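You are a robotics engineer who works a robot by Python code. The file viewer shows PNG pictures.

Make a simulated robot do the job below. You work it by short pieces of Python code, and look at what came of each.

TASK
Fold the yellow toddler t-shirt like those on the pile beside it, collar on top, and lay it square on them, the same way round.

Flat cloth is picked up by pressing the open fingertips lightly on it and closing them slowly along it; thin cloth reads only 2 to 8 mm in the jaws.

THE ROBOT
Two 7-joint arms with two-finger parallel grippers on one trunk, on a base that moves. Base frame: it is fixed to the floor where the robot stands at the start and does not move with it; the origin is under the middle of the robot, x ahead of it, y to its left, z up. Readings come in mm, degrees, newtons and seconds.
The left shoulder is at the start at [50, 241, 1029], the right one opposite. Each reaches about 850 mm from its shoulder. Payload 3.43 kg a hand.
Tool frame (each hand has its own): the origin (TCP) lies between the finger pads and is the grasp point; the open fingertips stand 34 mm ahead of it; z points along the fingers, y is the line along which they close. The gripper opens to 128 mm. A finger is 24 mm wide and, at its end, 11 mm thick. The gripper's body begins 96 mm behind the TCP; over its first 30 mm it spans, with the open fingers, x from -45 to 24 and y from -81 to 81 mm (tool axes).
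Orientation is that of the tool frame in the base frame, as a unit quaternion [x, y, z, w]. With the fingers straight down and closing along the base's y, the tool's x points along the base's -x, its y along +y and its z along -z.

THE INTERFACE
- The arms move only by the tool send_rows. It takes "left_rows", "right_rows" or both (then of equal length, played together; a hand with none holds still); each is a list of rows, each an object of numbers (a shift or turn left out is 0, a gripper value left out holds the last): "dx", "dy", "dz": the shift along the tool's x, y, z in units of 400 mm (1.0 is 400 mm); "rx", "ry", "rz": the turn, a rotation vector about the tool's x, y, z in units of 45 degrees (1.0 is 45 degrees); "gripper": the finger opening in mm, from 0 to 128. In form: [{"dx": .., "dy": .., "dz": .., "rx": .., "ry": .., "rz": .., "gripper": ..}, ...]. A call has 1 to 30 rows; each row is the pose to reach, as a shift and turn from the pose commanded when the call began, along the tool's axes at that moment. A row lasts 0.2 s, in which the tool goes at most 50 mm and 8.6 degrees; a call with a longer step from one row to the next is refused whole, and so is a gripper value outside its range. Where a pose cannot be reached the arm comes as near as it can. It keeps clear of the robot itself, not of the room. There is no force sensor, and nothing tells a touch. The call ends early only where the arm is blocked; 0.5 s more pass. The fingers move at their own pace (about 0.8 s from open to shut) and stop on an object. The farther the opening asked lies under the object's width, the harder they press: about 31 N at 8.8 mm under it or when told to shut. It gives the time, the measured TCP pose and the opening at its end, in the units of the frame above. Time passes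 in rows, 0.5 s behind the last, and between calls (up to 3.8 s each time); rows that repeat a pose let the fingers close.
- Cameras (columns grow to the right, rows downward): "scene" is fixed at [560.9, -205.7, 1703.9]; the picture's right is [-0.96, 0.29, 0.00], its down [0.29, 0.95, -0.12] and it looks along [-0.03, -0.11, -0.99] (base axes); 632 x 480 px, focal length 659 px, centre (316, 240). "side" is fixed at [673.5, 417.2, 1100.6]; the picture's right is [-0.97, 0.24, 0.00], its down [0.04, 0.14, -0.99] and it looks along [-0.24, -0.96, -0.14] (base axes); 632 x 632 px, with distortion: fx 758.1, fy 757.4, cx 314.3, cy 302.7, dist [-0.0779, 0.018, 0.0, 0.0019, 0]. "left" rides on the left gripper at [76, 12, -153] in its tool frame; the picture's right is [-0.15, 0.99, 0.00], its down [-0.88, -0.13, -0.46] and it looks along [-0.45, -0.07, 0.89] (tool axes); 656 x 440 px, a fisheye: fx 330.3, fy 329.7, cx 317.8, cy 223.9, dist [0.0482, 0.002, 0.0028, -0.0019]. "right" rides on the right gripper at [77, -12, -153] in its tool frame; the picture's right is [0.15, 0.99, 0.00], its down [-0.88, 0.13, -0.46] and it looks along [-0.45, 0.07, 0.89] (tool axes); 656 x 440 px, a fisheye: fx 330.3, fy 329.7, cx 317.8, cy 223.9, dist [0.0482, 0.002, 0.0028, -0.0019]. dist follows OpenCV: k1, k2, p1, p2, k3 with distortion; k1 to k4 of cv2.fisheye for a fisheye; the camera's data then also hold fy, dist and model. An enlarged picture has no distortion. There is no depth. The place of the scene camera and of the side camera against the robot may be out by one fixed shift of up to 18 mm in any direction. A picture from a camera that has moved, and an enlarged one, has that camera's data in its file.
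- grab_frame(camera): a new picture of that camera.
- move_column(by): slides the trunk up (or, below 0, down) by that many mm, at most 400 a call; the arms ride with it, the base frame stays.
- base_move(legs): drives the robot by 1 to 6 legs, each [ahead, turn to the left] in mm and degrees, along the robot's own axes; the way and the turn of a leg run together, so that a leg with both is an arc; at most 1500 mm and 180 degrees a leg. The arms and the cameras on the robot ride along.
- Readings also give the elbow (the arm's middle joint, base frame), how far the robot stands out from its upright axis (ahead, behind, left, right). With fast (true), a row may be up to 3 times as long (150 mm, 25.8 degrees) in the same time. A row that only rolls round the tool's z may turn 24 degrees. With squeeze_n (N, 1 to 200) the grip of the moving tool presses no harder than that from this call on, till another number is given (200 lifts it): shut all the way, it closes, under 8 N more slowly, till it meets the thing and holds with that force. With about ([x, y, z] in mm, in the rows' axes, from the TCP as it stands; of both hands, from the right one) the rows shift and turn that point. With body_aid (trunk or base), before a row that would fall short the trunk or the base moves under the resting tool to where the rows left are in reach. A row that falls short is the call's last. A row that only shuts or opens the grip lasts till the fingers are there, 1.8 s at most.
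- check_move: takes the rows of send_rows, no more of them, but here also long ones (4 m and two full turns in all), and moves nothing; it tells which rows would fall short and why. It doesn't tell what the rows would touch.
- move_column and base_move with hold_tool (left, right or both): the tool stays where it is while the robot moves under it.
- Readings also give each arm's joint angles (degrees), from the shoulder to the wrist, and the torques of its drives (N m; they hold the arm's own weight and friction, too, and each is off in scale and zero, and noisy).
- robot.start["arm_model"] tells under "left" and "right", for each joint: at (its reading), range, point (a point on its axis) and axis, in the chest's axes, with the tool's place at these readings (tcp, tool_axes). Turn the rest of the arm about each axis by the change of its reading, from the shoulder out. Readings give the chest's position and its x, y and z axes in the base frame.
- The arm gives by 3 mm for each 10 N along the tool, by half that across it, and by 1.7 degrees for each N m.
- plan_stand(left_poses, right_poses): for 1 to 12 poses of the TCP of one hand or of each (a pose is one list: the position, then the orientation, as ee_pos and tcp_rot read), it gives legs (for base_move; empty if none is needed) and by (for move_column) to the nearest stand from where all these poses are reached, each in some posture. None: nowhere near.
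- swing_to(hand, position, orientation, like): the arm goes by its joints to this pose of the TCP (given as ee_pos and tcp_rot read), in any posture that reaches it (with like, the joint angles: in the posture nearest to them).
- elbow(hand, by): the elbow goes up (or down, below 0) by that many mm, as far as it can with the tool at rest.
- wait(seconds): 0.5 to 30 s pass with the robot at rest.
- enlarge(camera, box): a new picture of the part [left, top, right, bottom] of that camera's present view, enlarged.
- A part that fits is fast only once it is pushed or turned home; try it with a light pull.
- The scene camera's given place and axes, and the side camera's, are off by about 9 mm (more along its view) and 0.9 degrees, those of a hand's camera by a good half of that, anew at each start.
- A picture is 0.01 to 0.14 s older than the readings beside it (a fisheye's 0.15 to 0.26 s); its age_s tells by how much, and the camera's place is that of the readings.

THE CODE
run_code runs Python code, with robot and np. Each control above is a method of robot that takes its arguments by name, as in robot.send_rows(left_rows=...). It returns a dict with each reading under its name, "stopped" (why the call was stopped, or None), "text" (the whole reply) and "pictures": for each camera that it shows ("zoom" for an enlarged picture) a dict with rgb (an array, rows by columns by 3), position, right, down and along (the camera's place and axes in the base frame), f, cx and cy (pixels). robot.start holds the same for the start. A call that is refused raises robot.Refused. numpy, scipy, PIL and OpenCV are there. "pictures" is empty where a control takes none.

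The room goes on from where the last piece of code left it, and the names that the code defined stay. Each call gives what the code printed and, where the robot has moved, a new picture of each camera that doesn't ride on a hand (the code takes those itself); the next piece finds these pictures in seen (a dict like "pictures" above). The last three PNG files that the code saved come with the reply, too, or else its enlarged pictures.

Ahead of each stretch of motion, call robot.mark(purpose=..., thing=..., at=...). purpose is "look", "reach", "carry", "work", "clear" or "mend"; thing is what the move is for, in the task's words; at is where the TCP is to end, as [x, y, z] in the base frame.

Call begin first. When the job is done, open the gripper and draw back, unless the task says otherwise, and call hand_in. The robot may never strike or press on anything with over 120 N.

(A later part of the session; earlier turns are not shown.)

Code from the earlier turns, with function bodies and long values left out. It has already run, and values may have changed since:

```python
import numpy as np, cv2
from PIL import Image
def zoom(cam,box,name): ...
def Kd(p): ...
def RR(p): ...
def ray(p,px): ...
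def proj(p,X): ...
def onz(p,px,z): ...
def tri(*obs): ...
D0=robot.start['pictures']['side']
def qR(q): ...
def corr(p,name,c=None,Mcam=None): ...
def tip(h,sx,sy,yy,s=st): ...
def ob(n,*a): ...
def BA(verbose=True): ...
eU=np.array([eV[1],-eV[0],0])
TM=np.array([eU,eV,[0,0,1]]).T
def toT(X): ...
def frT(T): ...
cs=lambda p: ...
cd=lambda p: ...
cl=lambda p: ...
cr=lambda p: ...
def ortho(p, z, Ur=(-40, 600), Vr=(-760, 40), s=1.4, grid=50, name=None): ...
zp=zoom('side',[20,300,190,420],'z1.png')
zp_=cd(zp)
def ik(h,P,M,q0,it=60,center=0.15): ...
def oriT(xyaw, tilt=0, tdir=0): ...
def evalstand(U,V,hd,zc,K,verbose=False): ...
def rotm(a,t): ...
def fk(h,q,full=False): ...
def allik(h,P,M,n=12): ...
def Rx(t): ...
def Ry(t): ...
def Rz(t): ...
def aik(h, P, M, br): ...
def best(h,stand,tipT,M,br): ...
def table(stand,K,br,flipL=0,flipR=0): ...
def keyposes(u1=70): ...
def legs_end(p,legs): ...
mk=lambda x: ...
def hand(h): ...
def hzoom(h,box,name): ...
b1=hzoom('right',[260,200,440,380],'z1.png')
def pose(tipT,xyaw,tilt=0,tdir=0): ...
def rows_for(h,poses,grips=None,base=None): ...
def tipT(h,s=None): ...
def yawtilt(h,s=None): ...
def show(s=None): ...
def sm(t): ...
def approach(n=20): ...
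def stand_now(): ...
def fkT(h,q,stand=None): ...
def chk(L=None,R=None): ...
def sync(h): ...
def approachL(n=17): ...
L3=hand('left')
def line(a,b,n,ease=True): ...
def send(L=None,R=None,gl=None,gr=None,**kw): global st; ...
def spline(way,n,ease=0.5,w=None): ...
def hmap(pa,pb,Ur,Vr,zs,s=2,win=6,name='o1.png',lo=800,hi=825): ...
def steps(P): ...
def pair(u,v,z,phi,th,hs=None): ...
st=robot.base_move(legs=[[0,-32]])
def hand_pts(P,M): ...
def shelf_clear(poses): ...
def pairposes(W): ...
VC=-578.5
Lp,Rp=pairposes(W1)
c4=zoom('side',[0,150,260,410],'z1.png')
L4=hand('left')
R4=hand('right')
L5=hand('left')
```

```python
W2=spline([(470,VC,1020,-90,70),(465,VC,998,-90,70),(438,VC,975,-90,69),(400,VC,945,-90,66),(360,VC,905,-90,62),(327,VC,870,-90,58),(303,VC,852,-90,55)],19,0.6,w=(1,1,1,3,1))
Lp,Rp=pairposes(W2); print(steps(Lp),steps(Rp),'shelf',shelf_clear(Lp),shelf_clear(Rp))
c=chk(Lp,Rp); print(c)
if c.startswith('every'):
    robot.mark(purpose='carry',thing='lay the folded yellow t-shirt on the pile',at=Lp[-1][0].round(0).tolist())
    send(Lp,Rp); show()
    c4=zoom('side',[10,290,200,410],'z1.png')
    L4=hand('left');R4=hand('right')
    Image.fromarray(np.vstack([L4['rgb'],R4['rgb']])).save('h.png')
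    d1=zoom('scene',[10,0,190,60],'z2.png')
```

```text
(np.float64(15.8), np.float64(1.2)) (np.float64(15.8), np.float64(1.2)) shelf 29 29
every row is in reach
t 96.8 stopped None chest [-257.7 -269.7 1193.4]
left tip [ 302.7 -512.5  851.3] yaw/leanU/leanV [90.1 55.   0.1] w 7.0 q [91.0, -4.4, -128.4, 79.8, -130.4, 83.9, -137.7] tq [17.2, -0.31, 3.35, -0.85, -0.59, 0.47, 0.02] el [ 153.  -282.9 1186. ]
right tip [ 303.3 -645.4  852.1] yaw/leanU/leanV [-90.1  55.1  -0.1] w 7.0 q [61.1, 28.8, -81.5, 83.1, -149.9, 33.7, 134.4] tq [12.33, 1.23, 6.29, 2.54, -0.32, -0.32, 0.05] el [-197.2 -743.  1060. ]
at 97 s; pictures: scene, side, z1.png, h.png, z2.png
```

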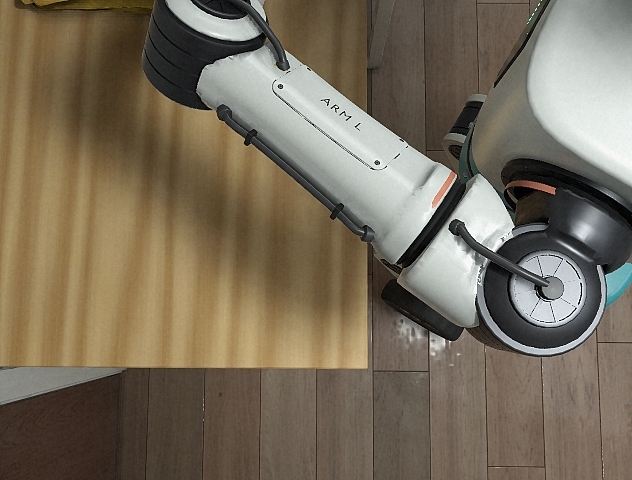

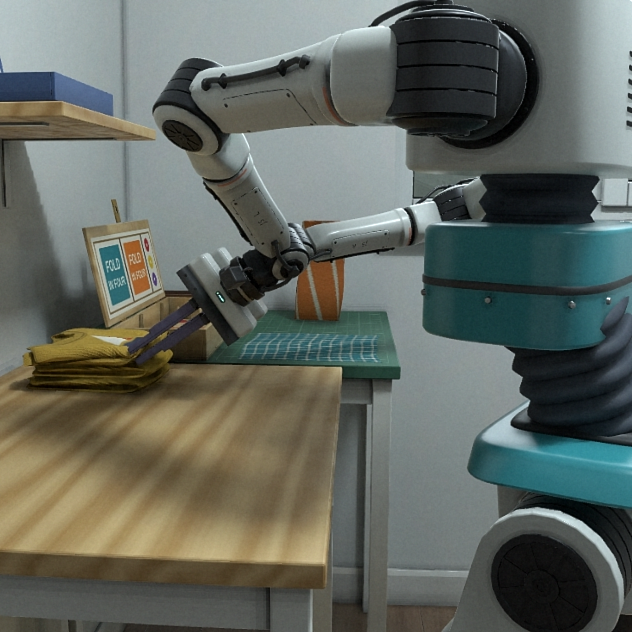

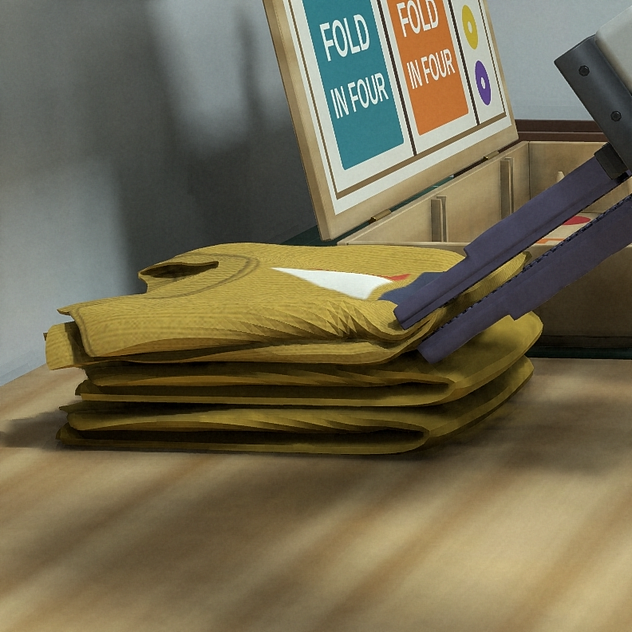

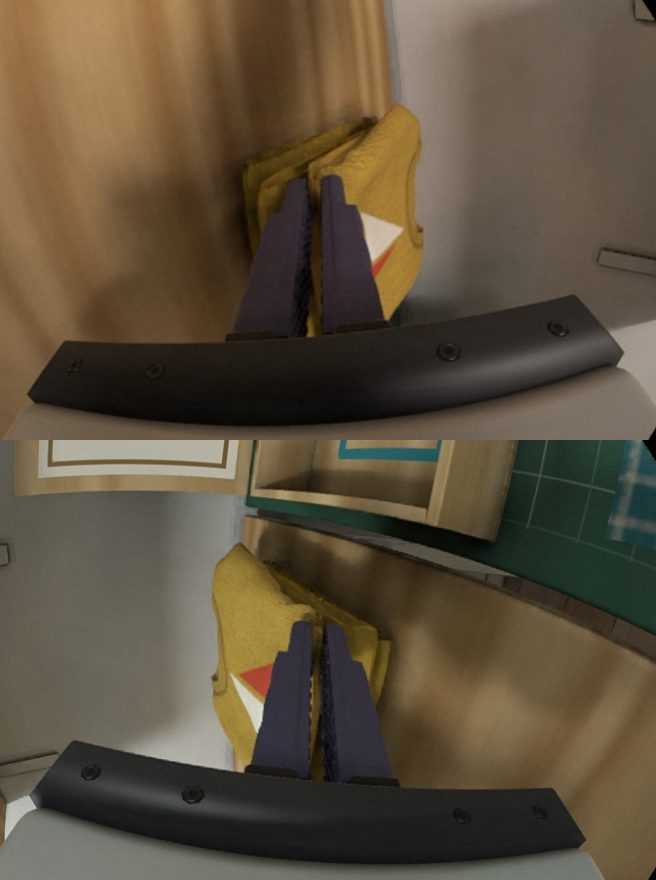

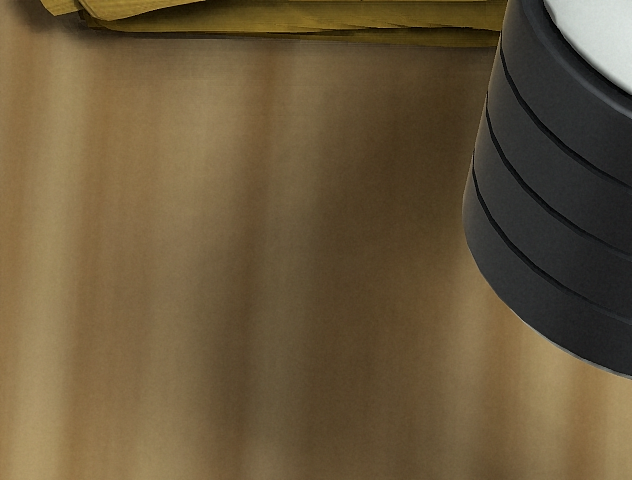

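```python
c5=hzoom('right',[190,80,420,330],'z2.png')
c6=hzoom('left',[220,80,450,330],'z3.png')
c4=zoom('side',[15,315,105,400],'z1.png')
```

```text
at 97 s; pictures: z2.png, z3.png, z1.png
```

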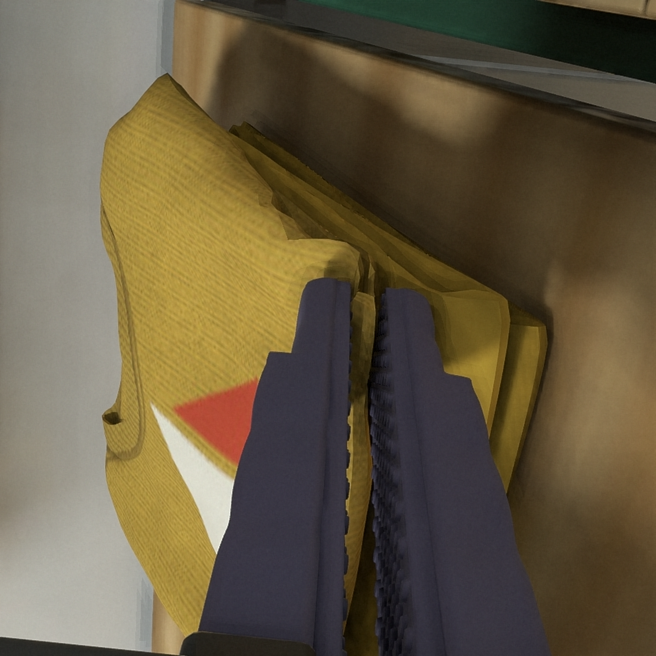

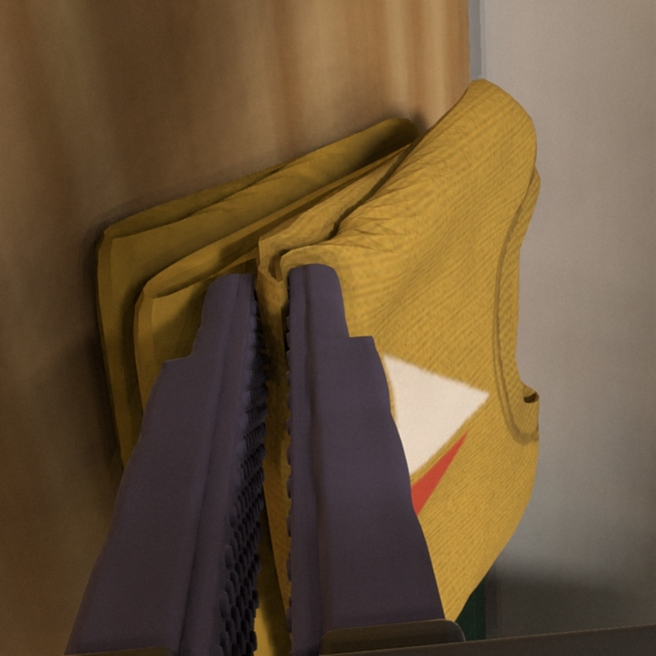

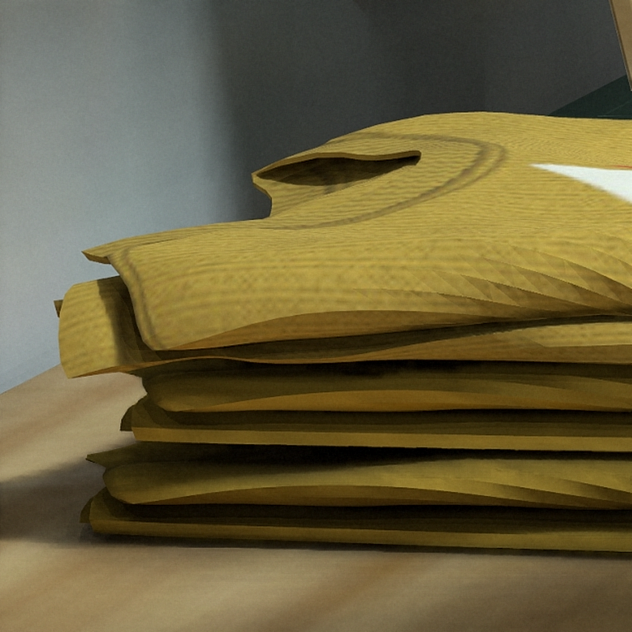

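```python
for n,o in [('sail',[(cd(c4),(530,164)),(cr(c5),(151,403))]),('sail LR',[(cl(c6),(489,397)),(cr(c5),(151,403))]),('sail all',[(cd(c4),(530,164)),(cl(c6),(489,397)),(cr(c5),(151,403))]),
            ('sh R',[(cr(c5),(167,73)),(cd(c4),(420,113))]),('sh L',[(cl(c6),(478,79)),(cd(c4),(155,350))]),('pile fold L',[(cl(c6),(143,292)),(zp_,(471,360))]),('pile fold R',[(cr(c5),(505,298)),(zp_,(566,288))])]:
    X,e=tri(*o); print(n,toT(X),e)
def onV(p,px,V):
    o,d=ray(p,px); oT=toT(o); dT=d@TM; return oT+dT*(V-oT[1])/dT[1]
print('neck L',onV(cd(c4),(82,252),-529),'neck R',onV(cd(c4),(251,174),-628),'hem L',onV(cd(c4),(62,372),-492),'pile hem L',onV(cd(c4),(133,440),-497),onV(cd(c4),(92,532),-497))
print('pile sail',toT(tri((cd(zp),(267,299)),(cr(b1),(241,298)))[0]))
print('sh R',toT(onz(cr(c5),(167,73),842)),'sh L',toT(onz(cl(c6),(478,79),842)))
```

```text
sail [ 394.1 -577.4  869.5] [0.1, 0.1]
sail LR [ 390.3 -579.4  869.3] [1.7, 1.7]
sail all [ 392.9 -579.   868.7] [1.7, 2.7, 1.6]
sh R [ 455.3 -680.4  852.6] [9.9, 9.9]
sh L [ 441.7 -482.3  845.5] [1.1, 1.1]
pile fold L [ 282.7 -502.   829.3] [2.4, 2.4]
pile fold R [ 283.5 -657.6  827.1] [0.5, 0.5]
neck L [ 478.3 -529.   857.4] neck R [ 481.  -628.   855.9] hem L [ 467.1 -492.   839. ] pile hem L [ 454.4 -497.   823.1] [ 464.5 -497.   802.5]
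pile sail [ 395.7 -582.3  835.7]
sh R [ 454.9 -679.8  842. ] sh L [ 447.  -483.1  842. ]
at 97 s; pictures: none, as the robot has not moved
```

```python
Wr=[(300,VC,851.5,-90,55),(298,VC,853,-90,55),(295,VC,856,-90,55)]
Wr+=spline([(295,VC,856,-90,55),(278,VC,862,-90,55),(255,VC,878,-90,53),(225,VC,920,-90,47),(205,VC,965,-90,40)],13,0.7,w=(1,1,1,3,2))
Lp,Rp=pairposes(Wr); print(steps(Lp),steps(Rp),'shelf',shelf_clear(Lp),shelf_clear(Rp))
g=[0,15,22,22,22,22,22,22,22,30,48,68,90,112,128,128]
for w,gg in zip(Wr,g): print(np.array(w),gg)
c=chk(Lp,Rp); print(c)
if c.startswith('every'):
    robot.mark(purpose='clear',thing='folded yellow t-shirt on the pile',at=Lp[-1][0].round(0).tolist())
    send(Lp,Rp,g,g); show()
    c4=zoom('side',[10,290,200,410],'z1.png')
    c5=hzoom('right',[190,90,430,330],'z2.png')
    c6=hzoom('left',[200,90,440,330],'z3.png')
```

```text
(np.float64(15.8), np.float64(1.9)) (np.float64(15.8), np.float64(1.9)) shelf 167 167
[ 300.  -578.5  851.5  -90.    55. ] 0
[ 298.  -578.5  853.   -90.    55. ] 15
[ 295.  -578.5  856.   -90.    55. ] 22
[ 289.8 -578.5  857.4  -90.    55. ] 22
[ 281.9 -578.5  860.3  -90.    55. ] 22
[ 272.2 -578.5  865.1  -90.    54.8] 22
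[ 261.4 -578.5  872.5  -90.    53.8] 22
[ 251.1 -578.5  881.9  -90.    52.5] 22
[ 241.6 -578.5  893.4  -90.    50.9] 22
[ 233.  -578.5  906.3  -90.    49. ] 30
[ 225.4 -578.5  919.2  -90.    47.1] 48
[ 219.  -578.5  931.4  -90.    45.3] 68
[ 213.6 -578.5  942.8  -90.    43.5] 90
[ 209.5 -578.5  952.6  -90.    42. ] 112
[ 206.7 -578.5  960.2  -90.    40.8] 128
[ 205.  -578.5  965.   -90.    40. ] 128
every row is in reach
t 100.4 stopped None chest [-257.8 -269.8 1193.5]
left tip [ 204.2 -512.6  965. ] yaw/leanU/leanV [89.7 40.2 -0.3] w 127.7 q [105.2, 0.8, -109.2, 95.7, -109.6, 92.9, -144.0] tq [16.85, 1.07, 4.53, -1.03, -0.52, 0.4, 0.03] el [ 160.1 -258.6 1268. ]
right tip [ 204.8 -645.4  964.7] yaw/leanU/leanV [-89.8  40.2   0. ] w 128.0 q [78.4, 41.3, -79.6, 106.2, -120.8, 61.5, 127.3] tq [12.78, 0.04, 7.55, 0.68, -0.47, -0.63, 0.06] el [-231.8 -789.5 1148. ]
at 100 s; pictures: scene, side, z1.png, z2.png, z3.png
```

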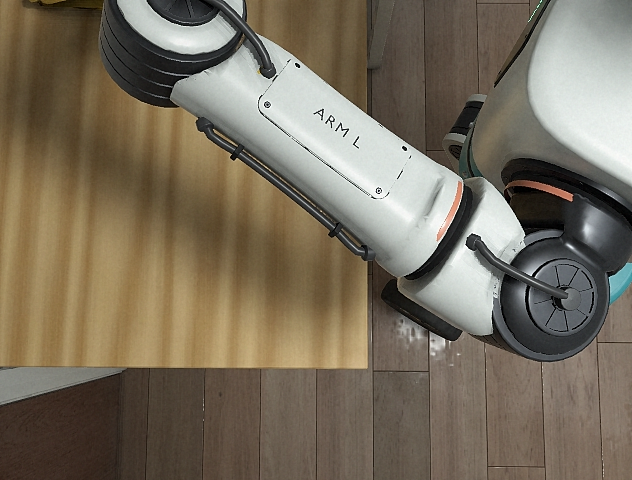

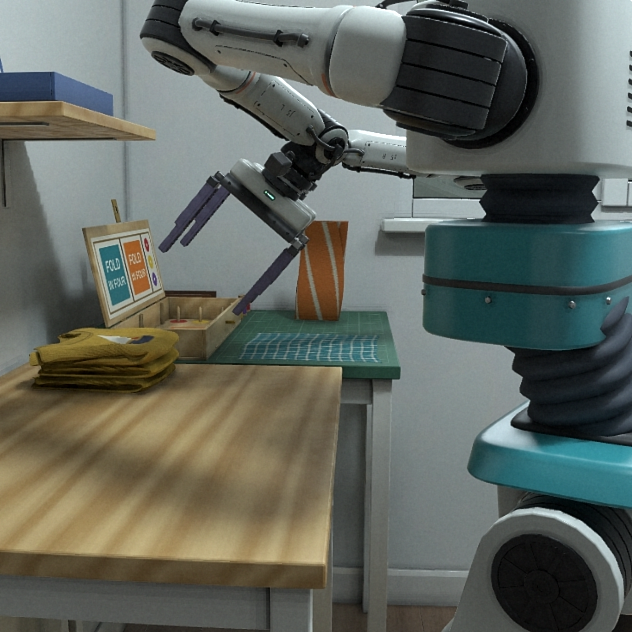

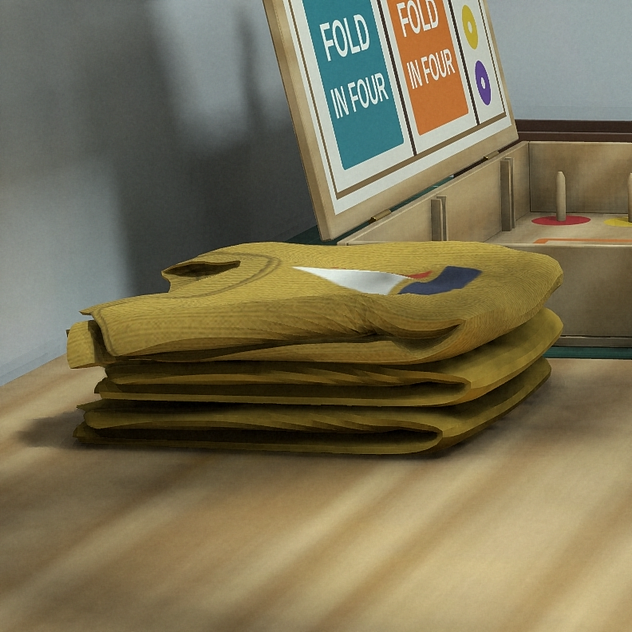

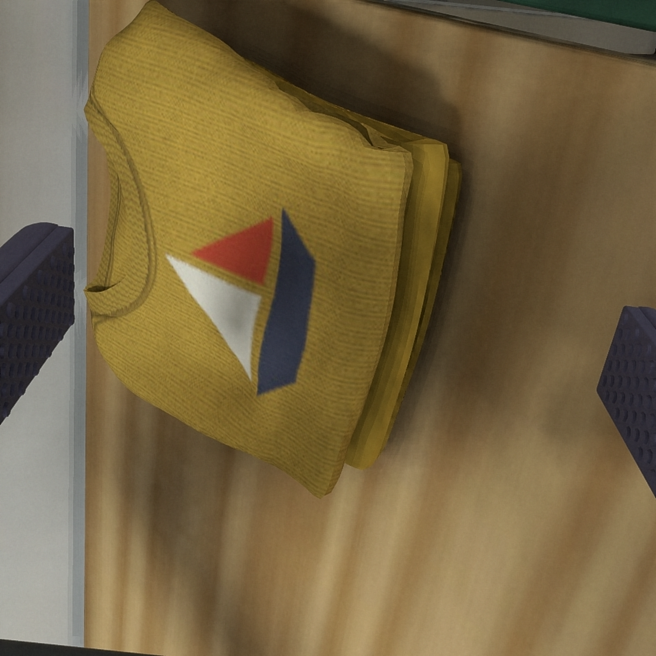

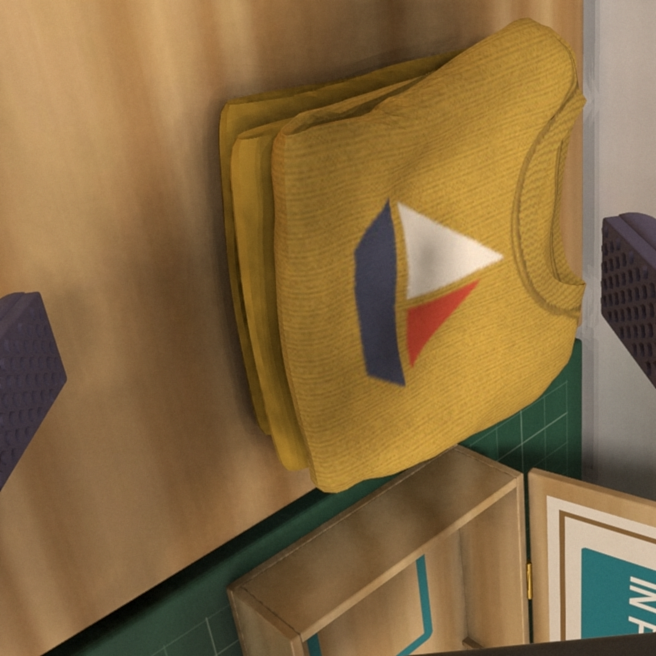

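```python
e5=hzoom('right',[170,60,430,320],'t.png'); e6=hzoom('left',[200,70,460,330],'t.png')
for n,o in [('sail',[(cd(c4),(291,267)),(cr(c5),(166,255)),(cl(c6),(504,257))]),('hull R',[(cr(c5),(284,209)),(cl(c6),(405,387))]),('hull L',[(cr(c5),(258,395)),(cl(c6),(389,199)),(cd(c4),(399,293))]),
   ('neck R',[(cd(c4),(161,270)),(cr(c5),(83,108)),(cl(c6),(585,286))]),('neck L',[(cd(c4),(80,311)),(cr(c5),(84,290)),(cl(c6),(585,99))]),('fold R',[(cr(c5),(408,153)),(cl(c6),(322,490)),(cd(c4),(557,263))]),('fold L',[(cr(c5),(326,496)),(cl(c6),(277,130)),(cd(c4),(468,322))]),('sh L',[(cl(c6),(522,18)),(cd(c4),(115,355))])]:
    X,e=tri(*o); print(n,toT(X),e)
pile=np.array([(277,-499),(278,-657),(445,-665),(473,-623),(459,-578),(471,-532),(451,-499),(430,-494)])
ims=[]
for p in (cl(e6),cr(e5)):
    im=ortho(p,850,Ur=(240,520),Vr=(-720,-440),s=2.2,grid=20)
    cv2.polylines(im,[np.round(np.c_[(-440-pile[:,1])*2.2,(520-pile[:,0])*2.2]).astype(np.int32)],True,(255,0,255),1); ims.append(im)
Image.fromarray(np.hstack(ims)).save('o1.png')
d1=zoom('scene',[10,0,130,50],'z2.png')
c7=zoom('side',[15,315,105,400],'z1.png')
```

```text
sail [ 384.9 -581.4  869.7] [0.8, 1.6, 1.8]
hull R [ 317.5 -622.9  866.2] [1.5, 1.5]
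hull L [ 318.8 -535.2  867.1] [1.7, 1.5, 0.3]
neck R [ 468.7 -629.6  857.5] [0.8, 2.0, 2.2]
neck L [ 467.4 -528.9  857.1] [0.3, 1.7, 1.5]
fold R [ 271.3 -657.3  856.8] [0.6, 2.9, 3.5]
fold L [ 276.1 -498.8  860.4] [2.1, 3.1, 1.3]
sh L [ 431.9 -484.7  846.3] [0.8, 0.8]
at 100 s; pictures: o1.png, z2.png, z1.png
```

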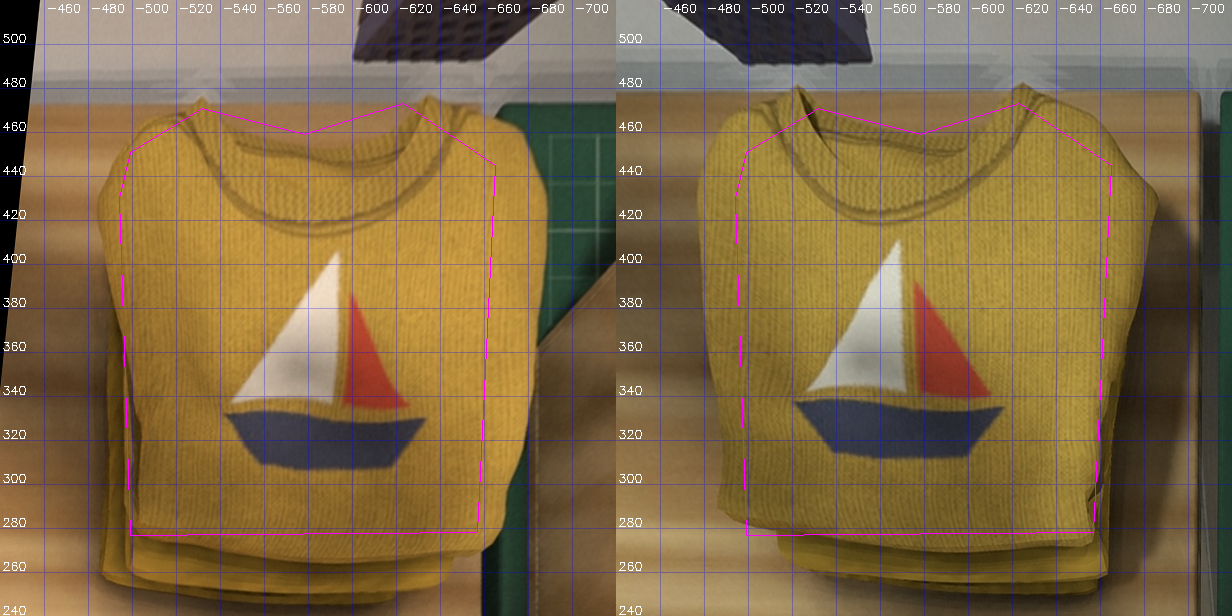

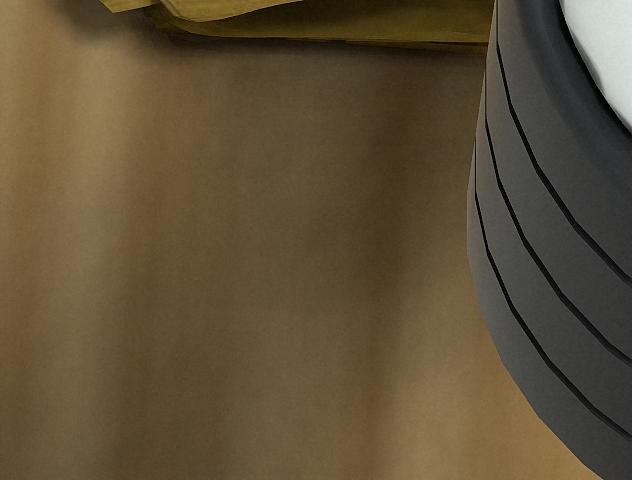

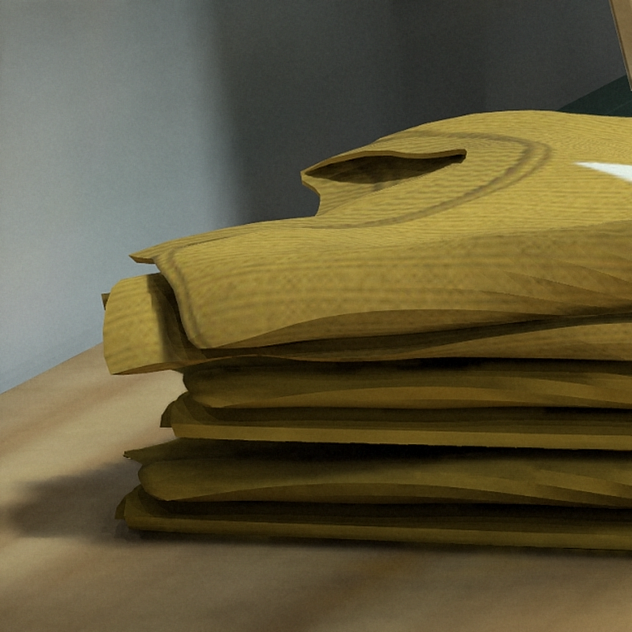

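```python
# pile shift, from the side camera
print('pile corner then',onV(cd(zp),(25,415),-497),'now',onV(cd(c7),(115,517),-497), 'fold then',onV(cd(zp),(441,410),-493),'now',onV(cd(c4),(441,437),-493))
# right shoulder corner: present right camera + the one before letting go (moved with the stack)
old=cr(R4); old['position']=old['position']-8*eU
Rn=hand('right'); Ln=hand('left'); Image.fromarray(np.vstack([Ln['rgb'],Rn['rgb']])).save('h.png')
print('sh R',[toT(x) if i==0 else x for i,x in enumerate(tri((old,(240,103)),(cr(c5),(153,0))))])
SN=stand_now(); print(SN)
for dz in (0,-60,-120):
  for turn in (0,8):
    for tl in (45,55,65,72):
        print(dz,turn,tl,'L',[[int(best('left',(SN[0],SN[1],SN[2]+turn,SN[3]+dz),(425,v,856),oriT(90+yw,tl,yw),1)[0]) for v in(-465,-497)] for yw in(0,-10)],
          'R',[[int(best('right',(SN[0],SN[1],SN[2]+turn,SN[3]+dz),(425,v,856),oriT(-90+yw,tl,yw),1)[0]) for v in(-703,-665)] for yw in(0,-10,-20)])
e7=hzoom('right',[150,50,330,230],'z2.png'); e8=hzoom('left',[280,60,440,220],'z3.png')
```

```text
pile corner then [ 466.9 -497.   805.3] now [ 459.3 -497.   805.9] fold then [ 294.4 -493.   811.9] now [ 288.6 -493.   810.1]
sh R [array([ 428.3, -683.8,  850.1]), [2.3, 2.3]]
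(np.float64(-257.8020411534873), np.float64(-269.79319037067205), np.float64(-31.1574139850896), np.float64(1193.5))
0 0 45 L [[14, 12], [13, 11]] R [[-99, -99], [-99, 13], [-99, -99]]
0 0 55 L [[21, 19], [17, 18]] R [[18, 25], [24, 24], [20, 17]]
0 0 65 L [[16, 17], [22, 20]] R [[26, 29], [5, -6], [4, 7]]
0 0 72 L [[12, 12], [19, 15]] R [[24, 29], [16, 7], [17, 14]]
0 8 45 L [[9, 7], [8, 7]] R [[34, 37], [36, 35], [33, 29]]
0 8 55 L [[17, 13], [17, 15]] R [[43, 39], [24, 17], [12, 8]]
0 8 65 L [[16, 13], [19, 15]] R [[35, 19], [-2, -10], [0, 6]]
0 8 72 L [[12, 10], [15, 11]] R [[45, 27], [8, 4], [9, 15]]
-60 0 45 L [[12, 11], [10, 10]] R [[-99, 20], [18, 20], [15, 16]]
-60 0 55 L [[20, 18], [18, 17]] R [[30, 30], [29, 28], [25, 20]]
-60 0 65 L [[20, 20], [20, 20]] R [[34, 30], [9, 2], [9, 10]]
-60 0 72 L [[17, 15], [24, 21]] R [[35, 25], [0, -8], [1, 8]]
-60 8 45 L [[8, 5], [8, 8]] R [[41, 40], [39, 38], [36, 31]]
-60 8 55 L [[17, 13], [16, 14]] R [[47, 43], [29, 23], [17, 14]]
-60 8 65 L [[19, 17], [17, 17]] R [[29, 18], [2, -2], [3, 5]]
-60 8 72 L [[15, 13], [20, 16]] R [[28, 16], [-2, -8], [0, 6]]
-120 0 45 L [[11, 10], [10, 9]] R [[16, 23], [21, 22], [18, 18]]
-120 0 55 L [[17, 16], [15, 14]] R [[33, 32], [31, 30], [28, 25]]
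-120 0 65 L [[22, 21], [18, 19]] R [[38, 33], [18, 12], [8, 10]]
-120 0 72 L [[21, 19], [22, 22]] R [[36, 20], [0, -7], [0, 3]]
-120 8 45 L [[7, 7], [12, 12]] R [[42, 42], [41, 39], [37, 33]]
-120 8 55 L [[14, 11], [13, 11]] R [[49, 47], [35, 29], [22, 18]]
-120 8 65 L [[20, 17], [19, 18]] R [[32, 22], [10, 6], [11, 12]]
-120 8 72 L [[19, 17], [19, 18]] R [[24, 14], [-3, -9], [-2, 3]]
at 100 s; pictures: h.png, z2.png, z3.png
```

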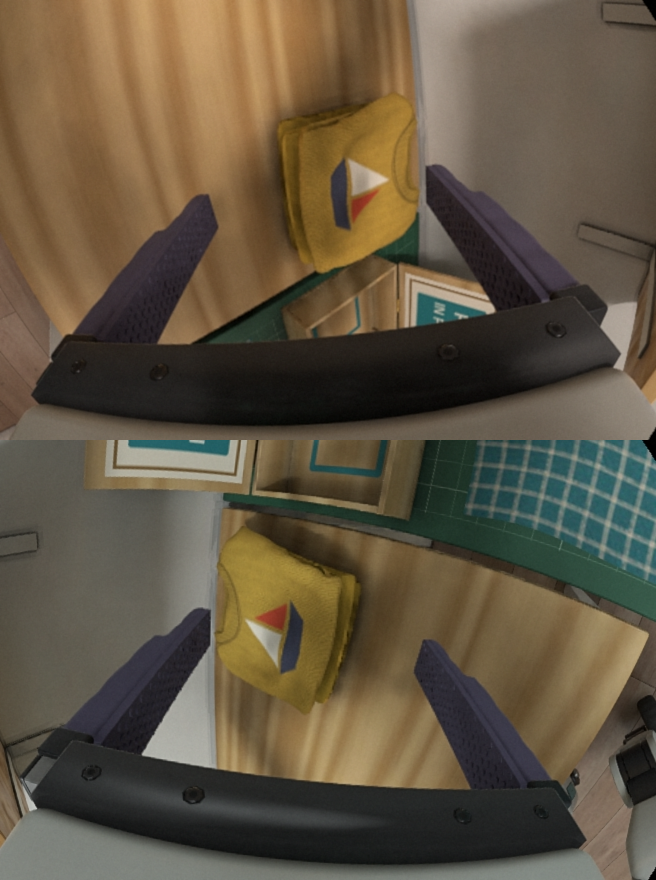

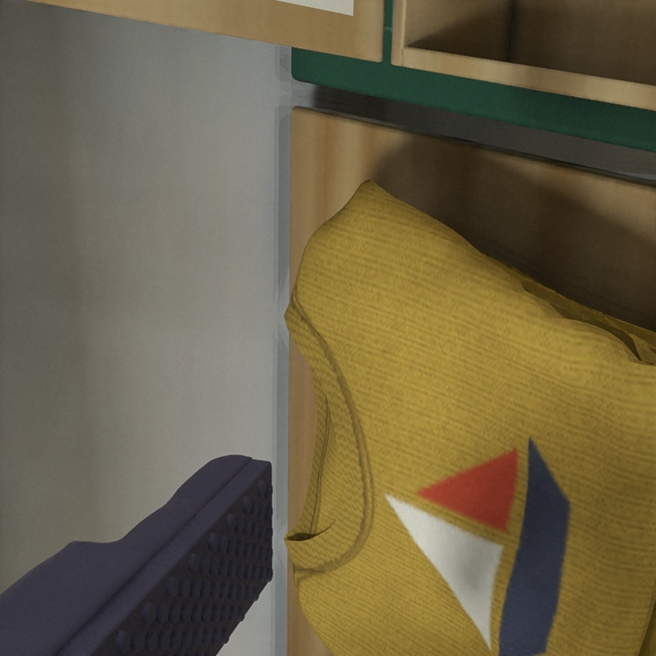

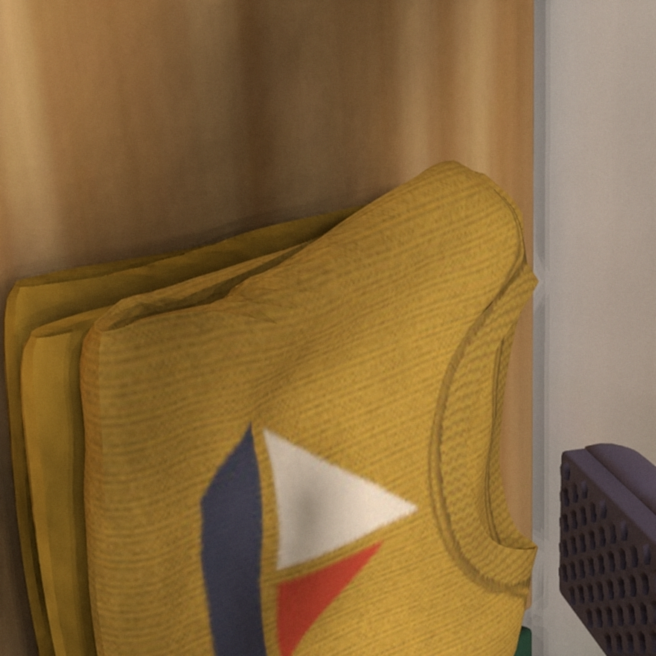

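```python
for n,a,b in [('box front corner',(205,331),(382,62)),('box hinge',(113,330),(228,52)),('lid top',(83,229),(85,48))]:
    X,e=tri((cd(D0),a),(cr(Rn),b)); print(n,toT(X),e)
DZ=-90
WL=spline([(204.5,-512,965+DZ,40),(262,-478,886,44),(340,-462,886,47),(398,-461,873,48),(424,-463,855,48)],14,0.6,w=(1,1,1,2))
WR=spline([(205,-645,965+DZ,40),(255,-680,896,44),(335,-702,898,47),(394,-704,877,48),(420,-703,855,48)],14,0.6,w=(1,1,1,2))
PL=spline([(424,-463,855,48),(424,-497,854,48)],9,0.6); PR=spline([(420,-703,855,48),(420,-666,854,48)],9,0.6)
S2=(SN[0],SN[1],SN[2],SN[3]+DZ)
print([int(best('left',S2,w[:3],oriT(90,w[3]),1)[0]) for w in WL+PL]); print([int(best('right',S2,w[:3],oriT(-90,w[3]),1)[0]) for w in WR+PR])
for w in (WR+PR)[::2]:
    P,M=pose(w[:3],-90,w[3]); T=toT(P+np.array([(x,y,-96) for x in(-24,24) for y in(-81,81)],float)@M.T); T=T[T[:,2].argsort()[:2]]
    print(np.array(w),'rail low',T.round(0).tolist())
```

```text
box front corner [ 244.3 -734.8  851.2] [1.4, 1.4]
box hinge [ 417.  -726.5  865.4] [17.6, 17.6]
lid top [ 454.8 -725.8 1030.8] [1.7, 1.7]
[24, 25, 26, 28, 27, 25, 23, 22, 19, 18, 17, 15, 14, 14, 14, 14, 13, 13, 12, 12, 12, 12, 12]
[39, 41, 44, 48, 50, 52, 54, 50, 46, 41, 37, 33, 30, 27, 27, 27, 27, 27, 27, 27, 28, 28, 28]
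[ 211.4 -650.9  879.1   40.7] rail low [[65.0, -627.0, 925.0], [65.0, -675.0, 925.0]]
[ 233.2 -668.1  890.8   42.6] rail low [[86.0, -644.0, 932.0], [86.0, -692.0, 932.0]]
[ 266.3 -684.6  896.6   44.6] rail low [[117.0, -661.0, 932.0], [117.0, -709.0, 932.0]]
[ 309.8 -698.3  897.8   46.3] rail low [[160.0, -674.0, 929.0], [160.0, -722.0, 929.0]]
[ 353.3 -702.9  895.2   47.4] rail low [[203.0, -679.0, 924.0], [203.0, -727.0, 924.0]]
[ 390.4 -704.   879.    48. ] rail low [[240.0, -680.0, 906.0], [240.0, -728.0, 906.0]]
[ 413.5 -703.4  861.8   48. ] rail low [[263.0, -679.0, 889.0], [263.0, -727.0, 889.0]]
[ 420.  -700.6  854.9   48. ] rail low [[269.0, -677.0, 882.0], [269.0, -725.0, 882.0]]
[ 420.  -692.3  854.7   48. ] rail low [[269.0, -668.0, 882.0], [269.0, -716.0, 882.0]]
[ 420.  -681.8  854.4   48. ] rail low [[269.0, -658.0, 881.0], [269.0, -706.0, 881.0]]
[ 420.  -672.1  854.2   48. ] rail low [[269.0, -648.0, 881.0], [269.0, -696.0, 881.0]]
[ 420. -666.  854.   48.] rail low [[269.0, -642.0, 881.0], [269.0, -690.0, 881.0]]
at 100 s; pictures: none, as the robot has not moved
```

```python
robot.mark(purpose='reach',thing='shoulders of the folded yellow t-shirt, to square it on the pile',at=pose((424,-463,855),90,48)[0].round(0).tolist())
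z0=st['chest position'][2]
st=robot.move_column(by=DZ); show(); sync('left'); sync('right')
a=tipT('left'); b=tipT('right')
WL=spline([(*a,40),(262,-478,886,44),(340,-462,886,47),(398,-462,873,48),(424,-465,855,48)],14,0.6,w=(1,1,1,2))
WR=spline([(*b,40),(255,-678,896,44),(335,-699,898,47),(394,-701,877,48),(420,-700.5,855,48)],14,0.6,w=(1,1,1,2))
PL=spline([(424,-465,855,48),(424,-497,854,48)],9,0.6); PR=spline([(420,-700.5,855,48),(420,-666,854,48)],9,0.6)
LA=[pose(w[:3],90,w[3]) for w in WL]; RA=[pose(w[:3],-90,w[3]) for w in WR]
LB=[pose(w[:3],90,w[3]) for w in PL]; RB=[pose(w[:3],-90,w[3]) for w in PR]
c=chk(LA+LB,RA+RB); print(c)
```

```text
t 102.0 stopped None chest [-257.9 -269.6 1103.5]
left tip [ 204.5 -512.4  875.8] yaw/leanU/leanV [89.7 40.2 -0.3] w 127.7 q [104.5, 1.1, -108.5, 95.7, -110.3, 93.7, -144.3] tq [15.87, 1.03, 4.28, -1.17, -0.65, 0.28, 0.03] el [ 161.7 -257.1 1175. ]
right tip [ 204.9 -645.   875.6] yaw/leanU/leanV [-89.8  40.2   0. ] w 128.0 q [79.1, 41.4, -80.3, 106.2, -120.6, 61.2, 127.6] tq [12.3, -0.07, 7.27, 0.67, -0.53, -0.62, 0.1] el [-231.8 -789.5 1060. ]
every row is in reach
at 102 s; pictures: scene, side
```

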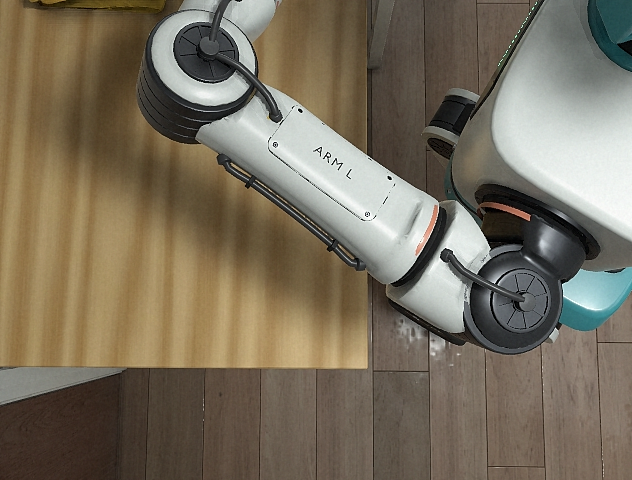

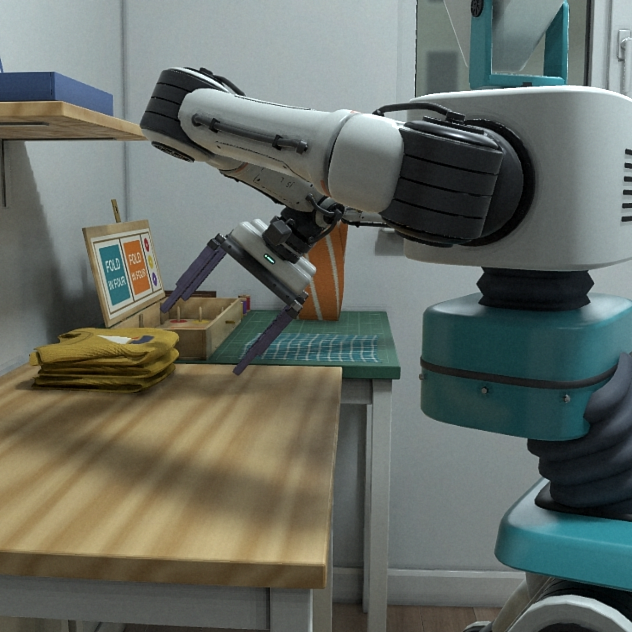

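```python
g=[96,64,32,0]+[0]*10
send(LA,RA,g,g); show()
c4=zoom('side',[10,290,200,410],'z1.png')
c5=hzoom('right',[210,110,420,300],'z2.png')
c6=hzoom('left',[220,110,430,300],'z3.png')
```

```text
t 105.4 stopped None chest [-257.8 -269.7 1104.1]
left tip [ 423.4 -464.4  853.4] yaw/leanU/leanV [90.2 47.5  0.5] w 0.0 q [101.0, 15.2, -120.0, 79.3, -123.4, 73.8, -162.7] tq [19.87, 0.64, 4.25, -1.52, -0.82, 0.18, -0.01] el [ 200.5 -190.4 1152. ]
right tip [ 419.5 -701.4  852.8] yaw/leanU/leanV [-90.3  47.7   0. ] w 0.0 q [78.9, 2.9, -73.8, 30.8, -103.6, 40.9, 83.3] tq [17.49, -0.91, 4.13, 2.05, 0.13, -0.87, 0.0] el [ -77.1 -658.1 1050. ]
at 105 s; pictures: scene, side, z1.png, z2.png, z3.png
```

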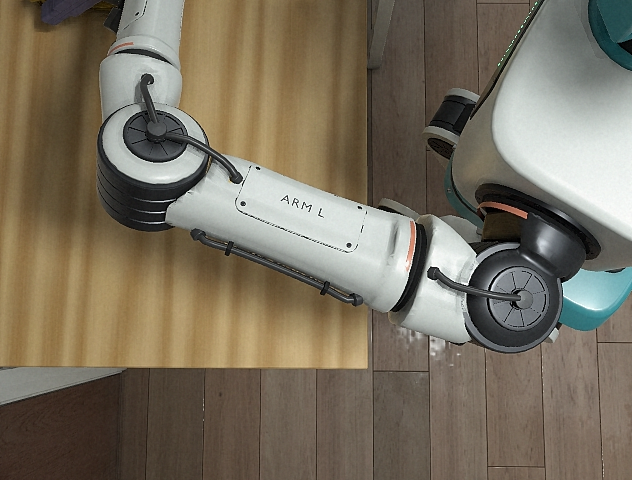

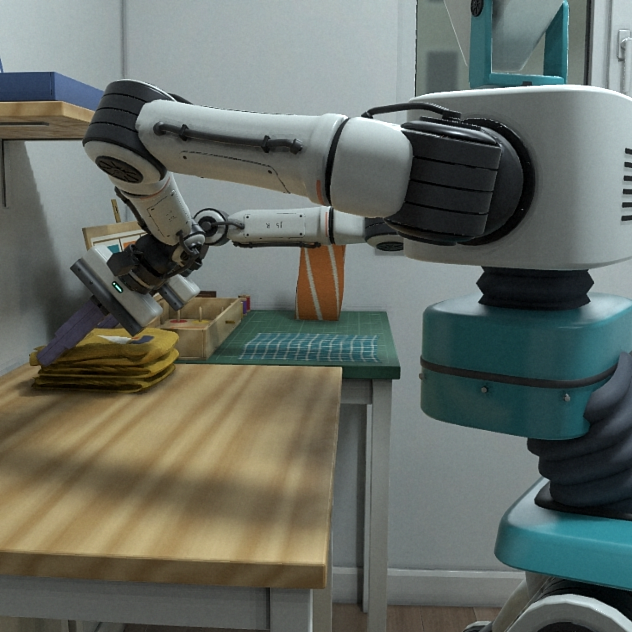

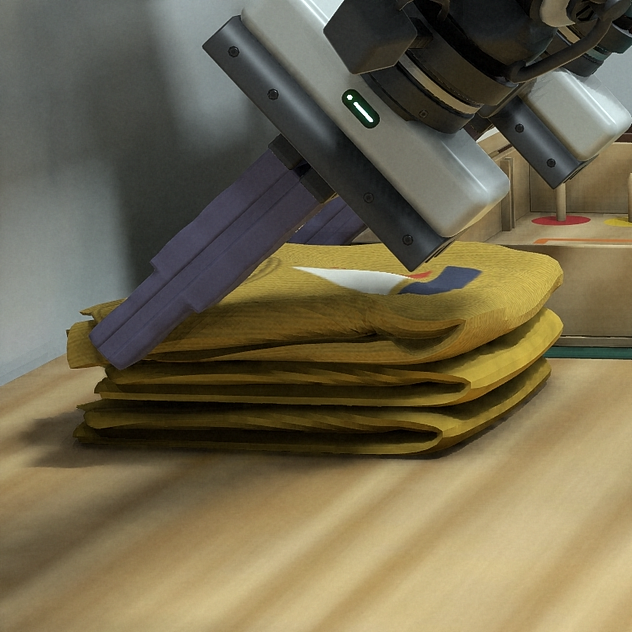

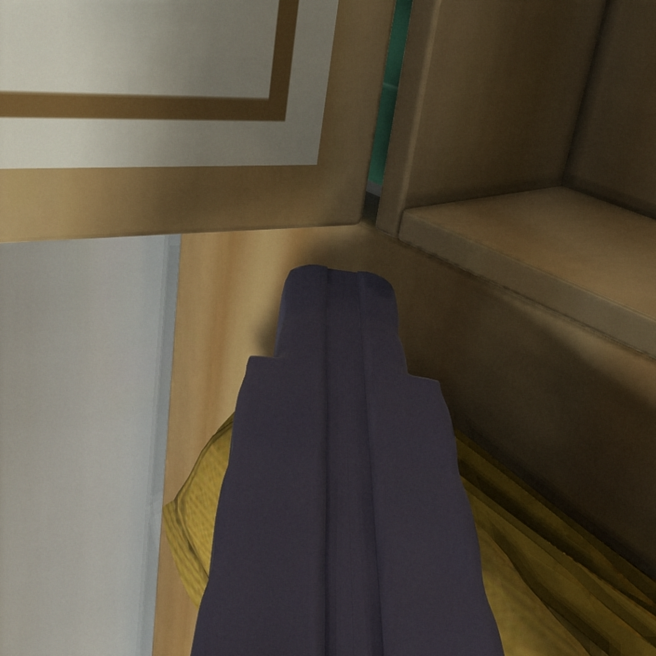

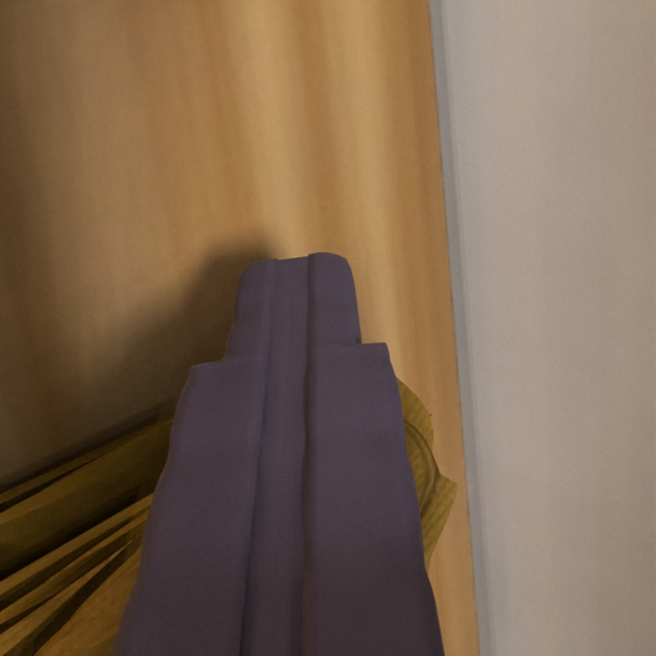

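```python
PL=spline([(424,-465,855,48),(424,-497,855,48)],9,0.6); PR=spline([(420,-700.5,855,48),(420,-666,855.5,48)],9,0.6)
LB=[pose(w[:3],90,w[3]) for w in PL]; RB=[pose(w[:3],-90,w[3]) for w in PR]
robot.mark(purpose='work',thing='tuck in the shoulders of the folded yellow t-shirt',at=LB[-1][0].round(0).tolist())
send(LB,RB); show()
c4=zoom('side',[10,290,200,410],'z1.png')
c5=hzoom('right',[190,130,450,340],'z2.png')
c6=hzoom('left',[190,130,450,340],'z3.png')
```

```text
t 107.5 stopped None chest [-257.8 -269.7 1104.1]
left tip [ 423.9 -496.5  852.8] yaw/leanU/leanV [90.4 47.5  0.6] w 0.0 q [99.0, 9.4, -118.8, 70.6, -121.7, 73.3, -165.5] tq [19.91, 0.01, 4.04, -1.39, -0.72, 0.09, 0.0] el [ 188.9 -220.2 1143. ]
right tip [ 419.9 -666.7  853.5] yaw/leanU/leanV [-90.4  47.7  -0.1] w 0.0 q [78.8, 4.0, -77.4, 39.2, -109.6, 41.0, 94.9] tq [17.07, -0.77, 4.49, 2.04, 0.0, -0.69, 0.05] el [ -80.  -662.1 1048. ]
at 108 s; pictures: scene, side, z1.png, z2.png, z3.png
```

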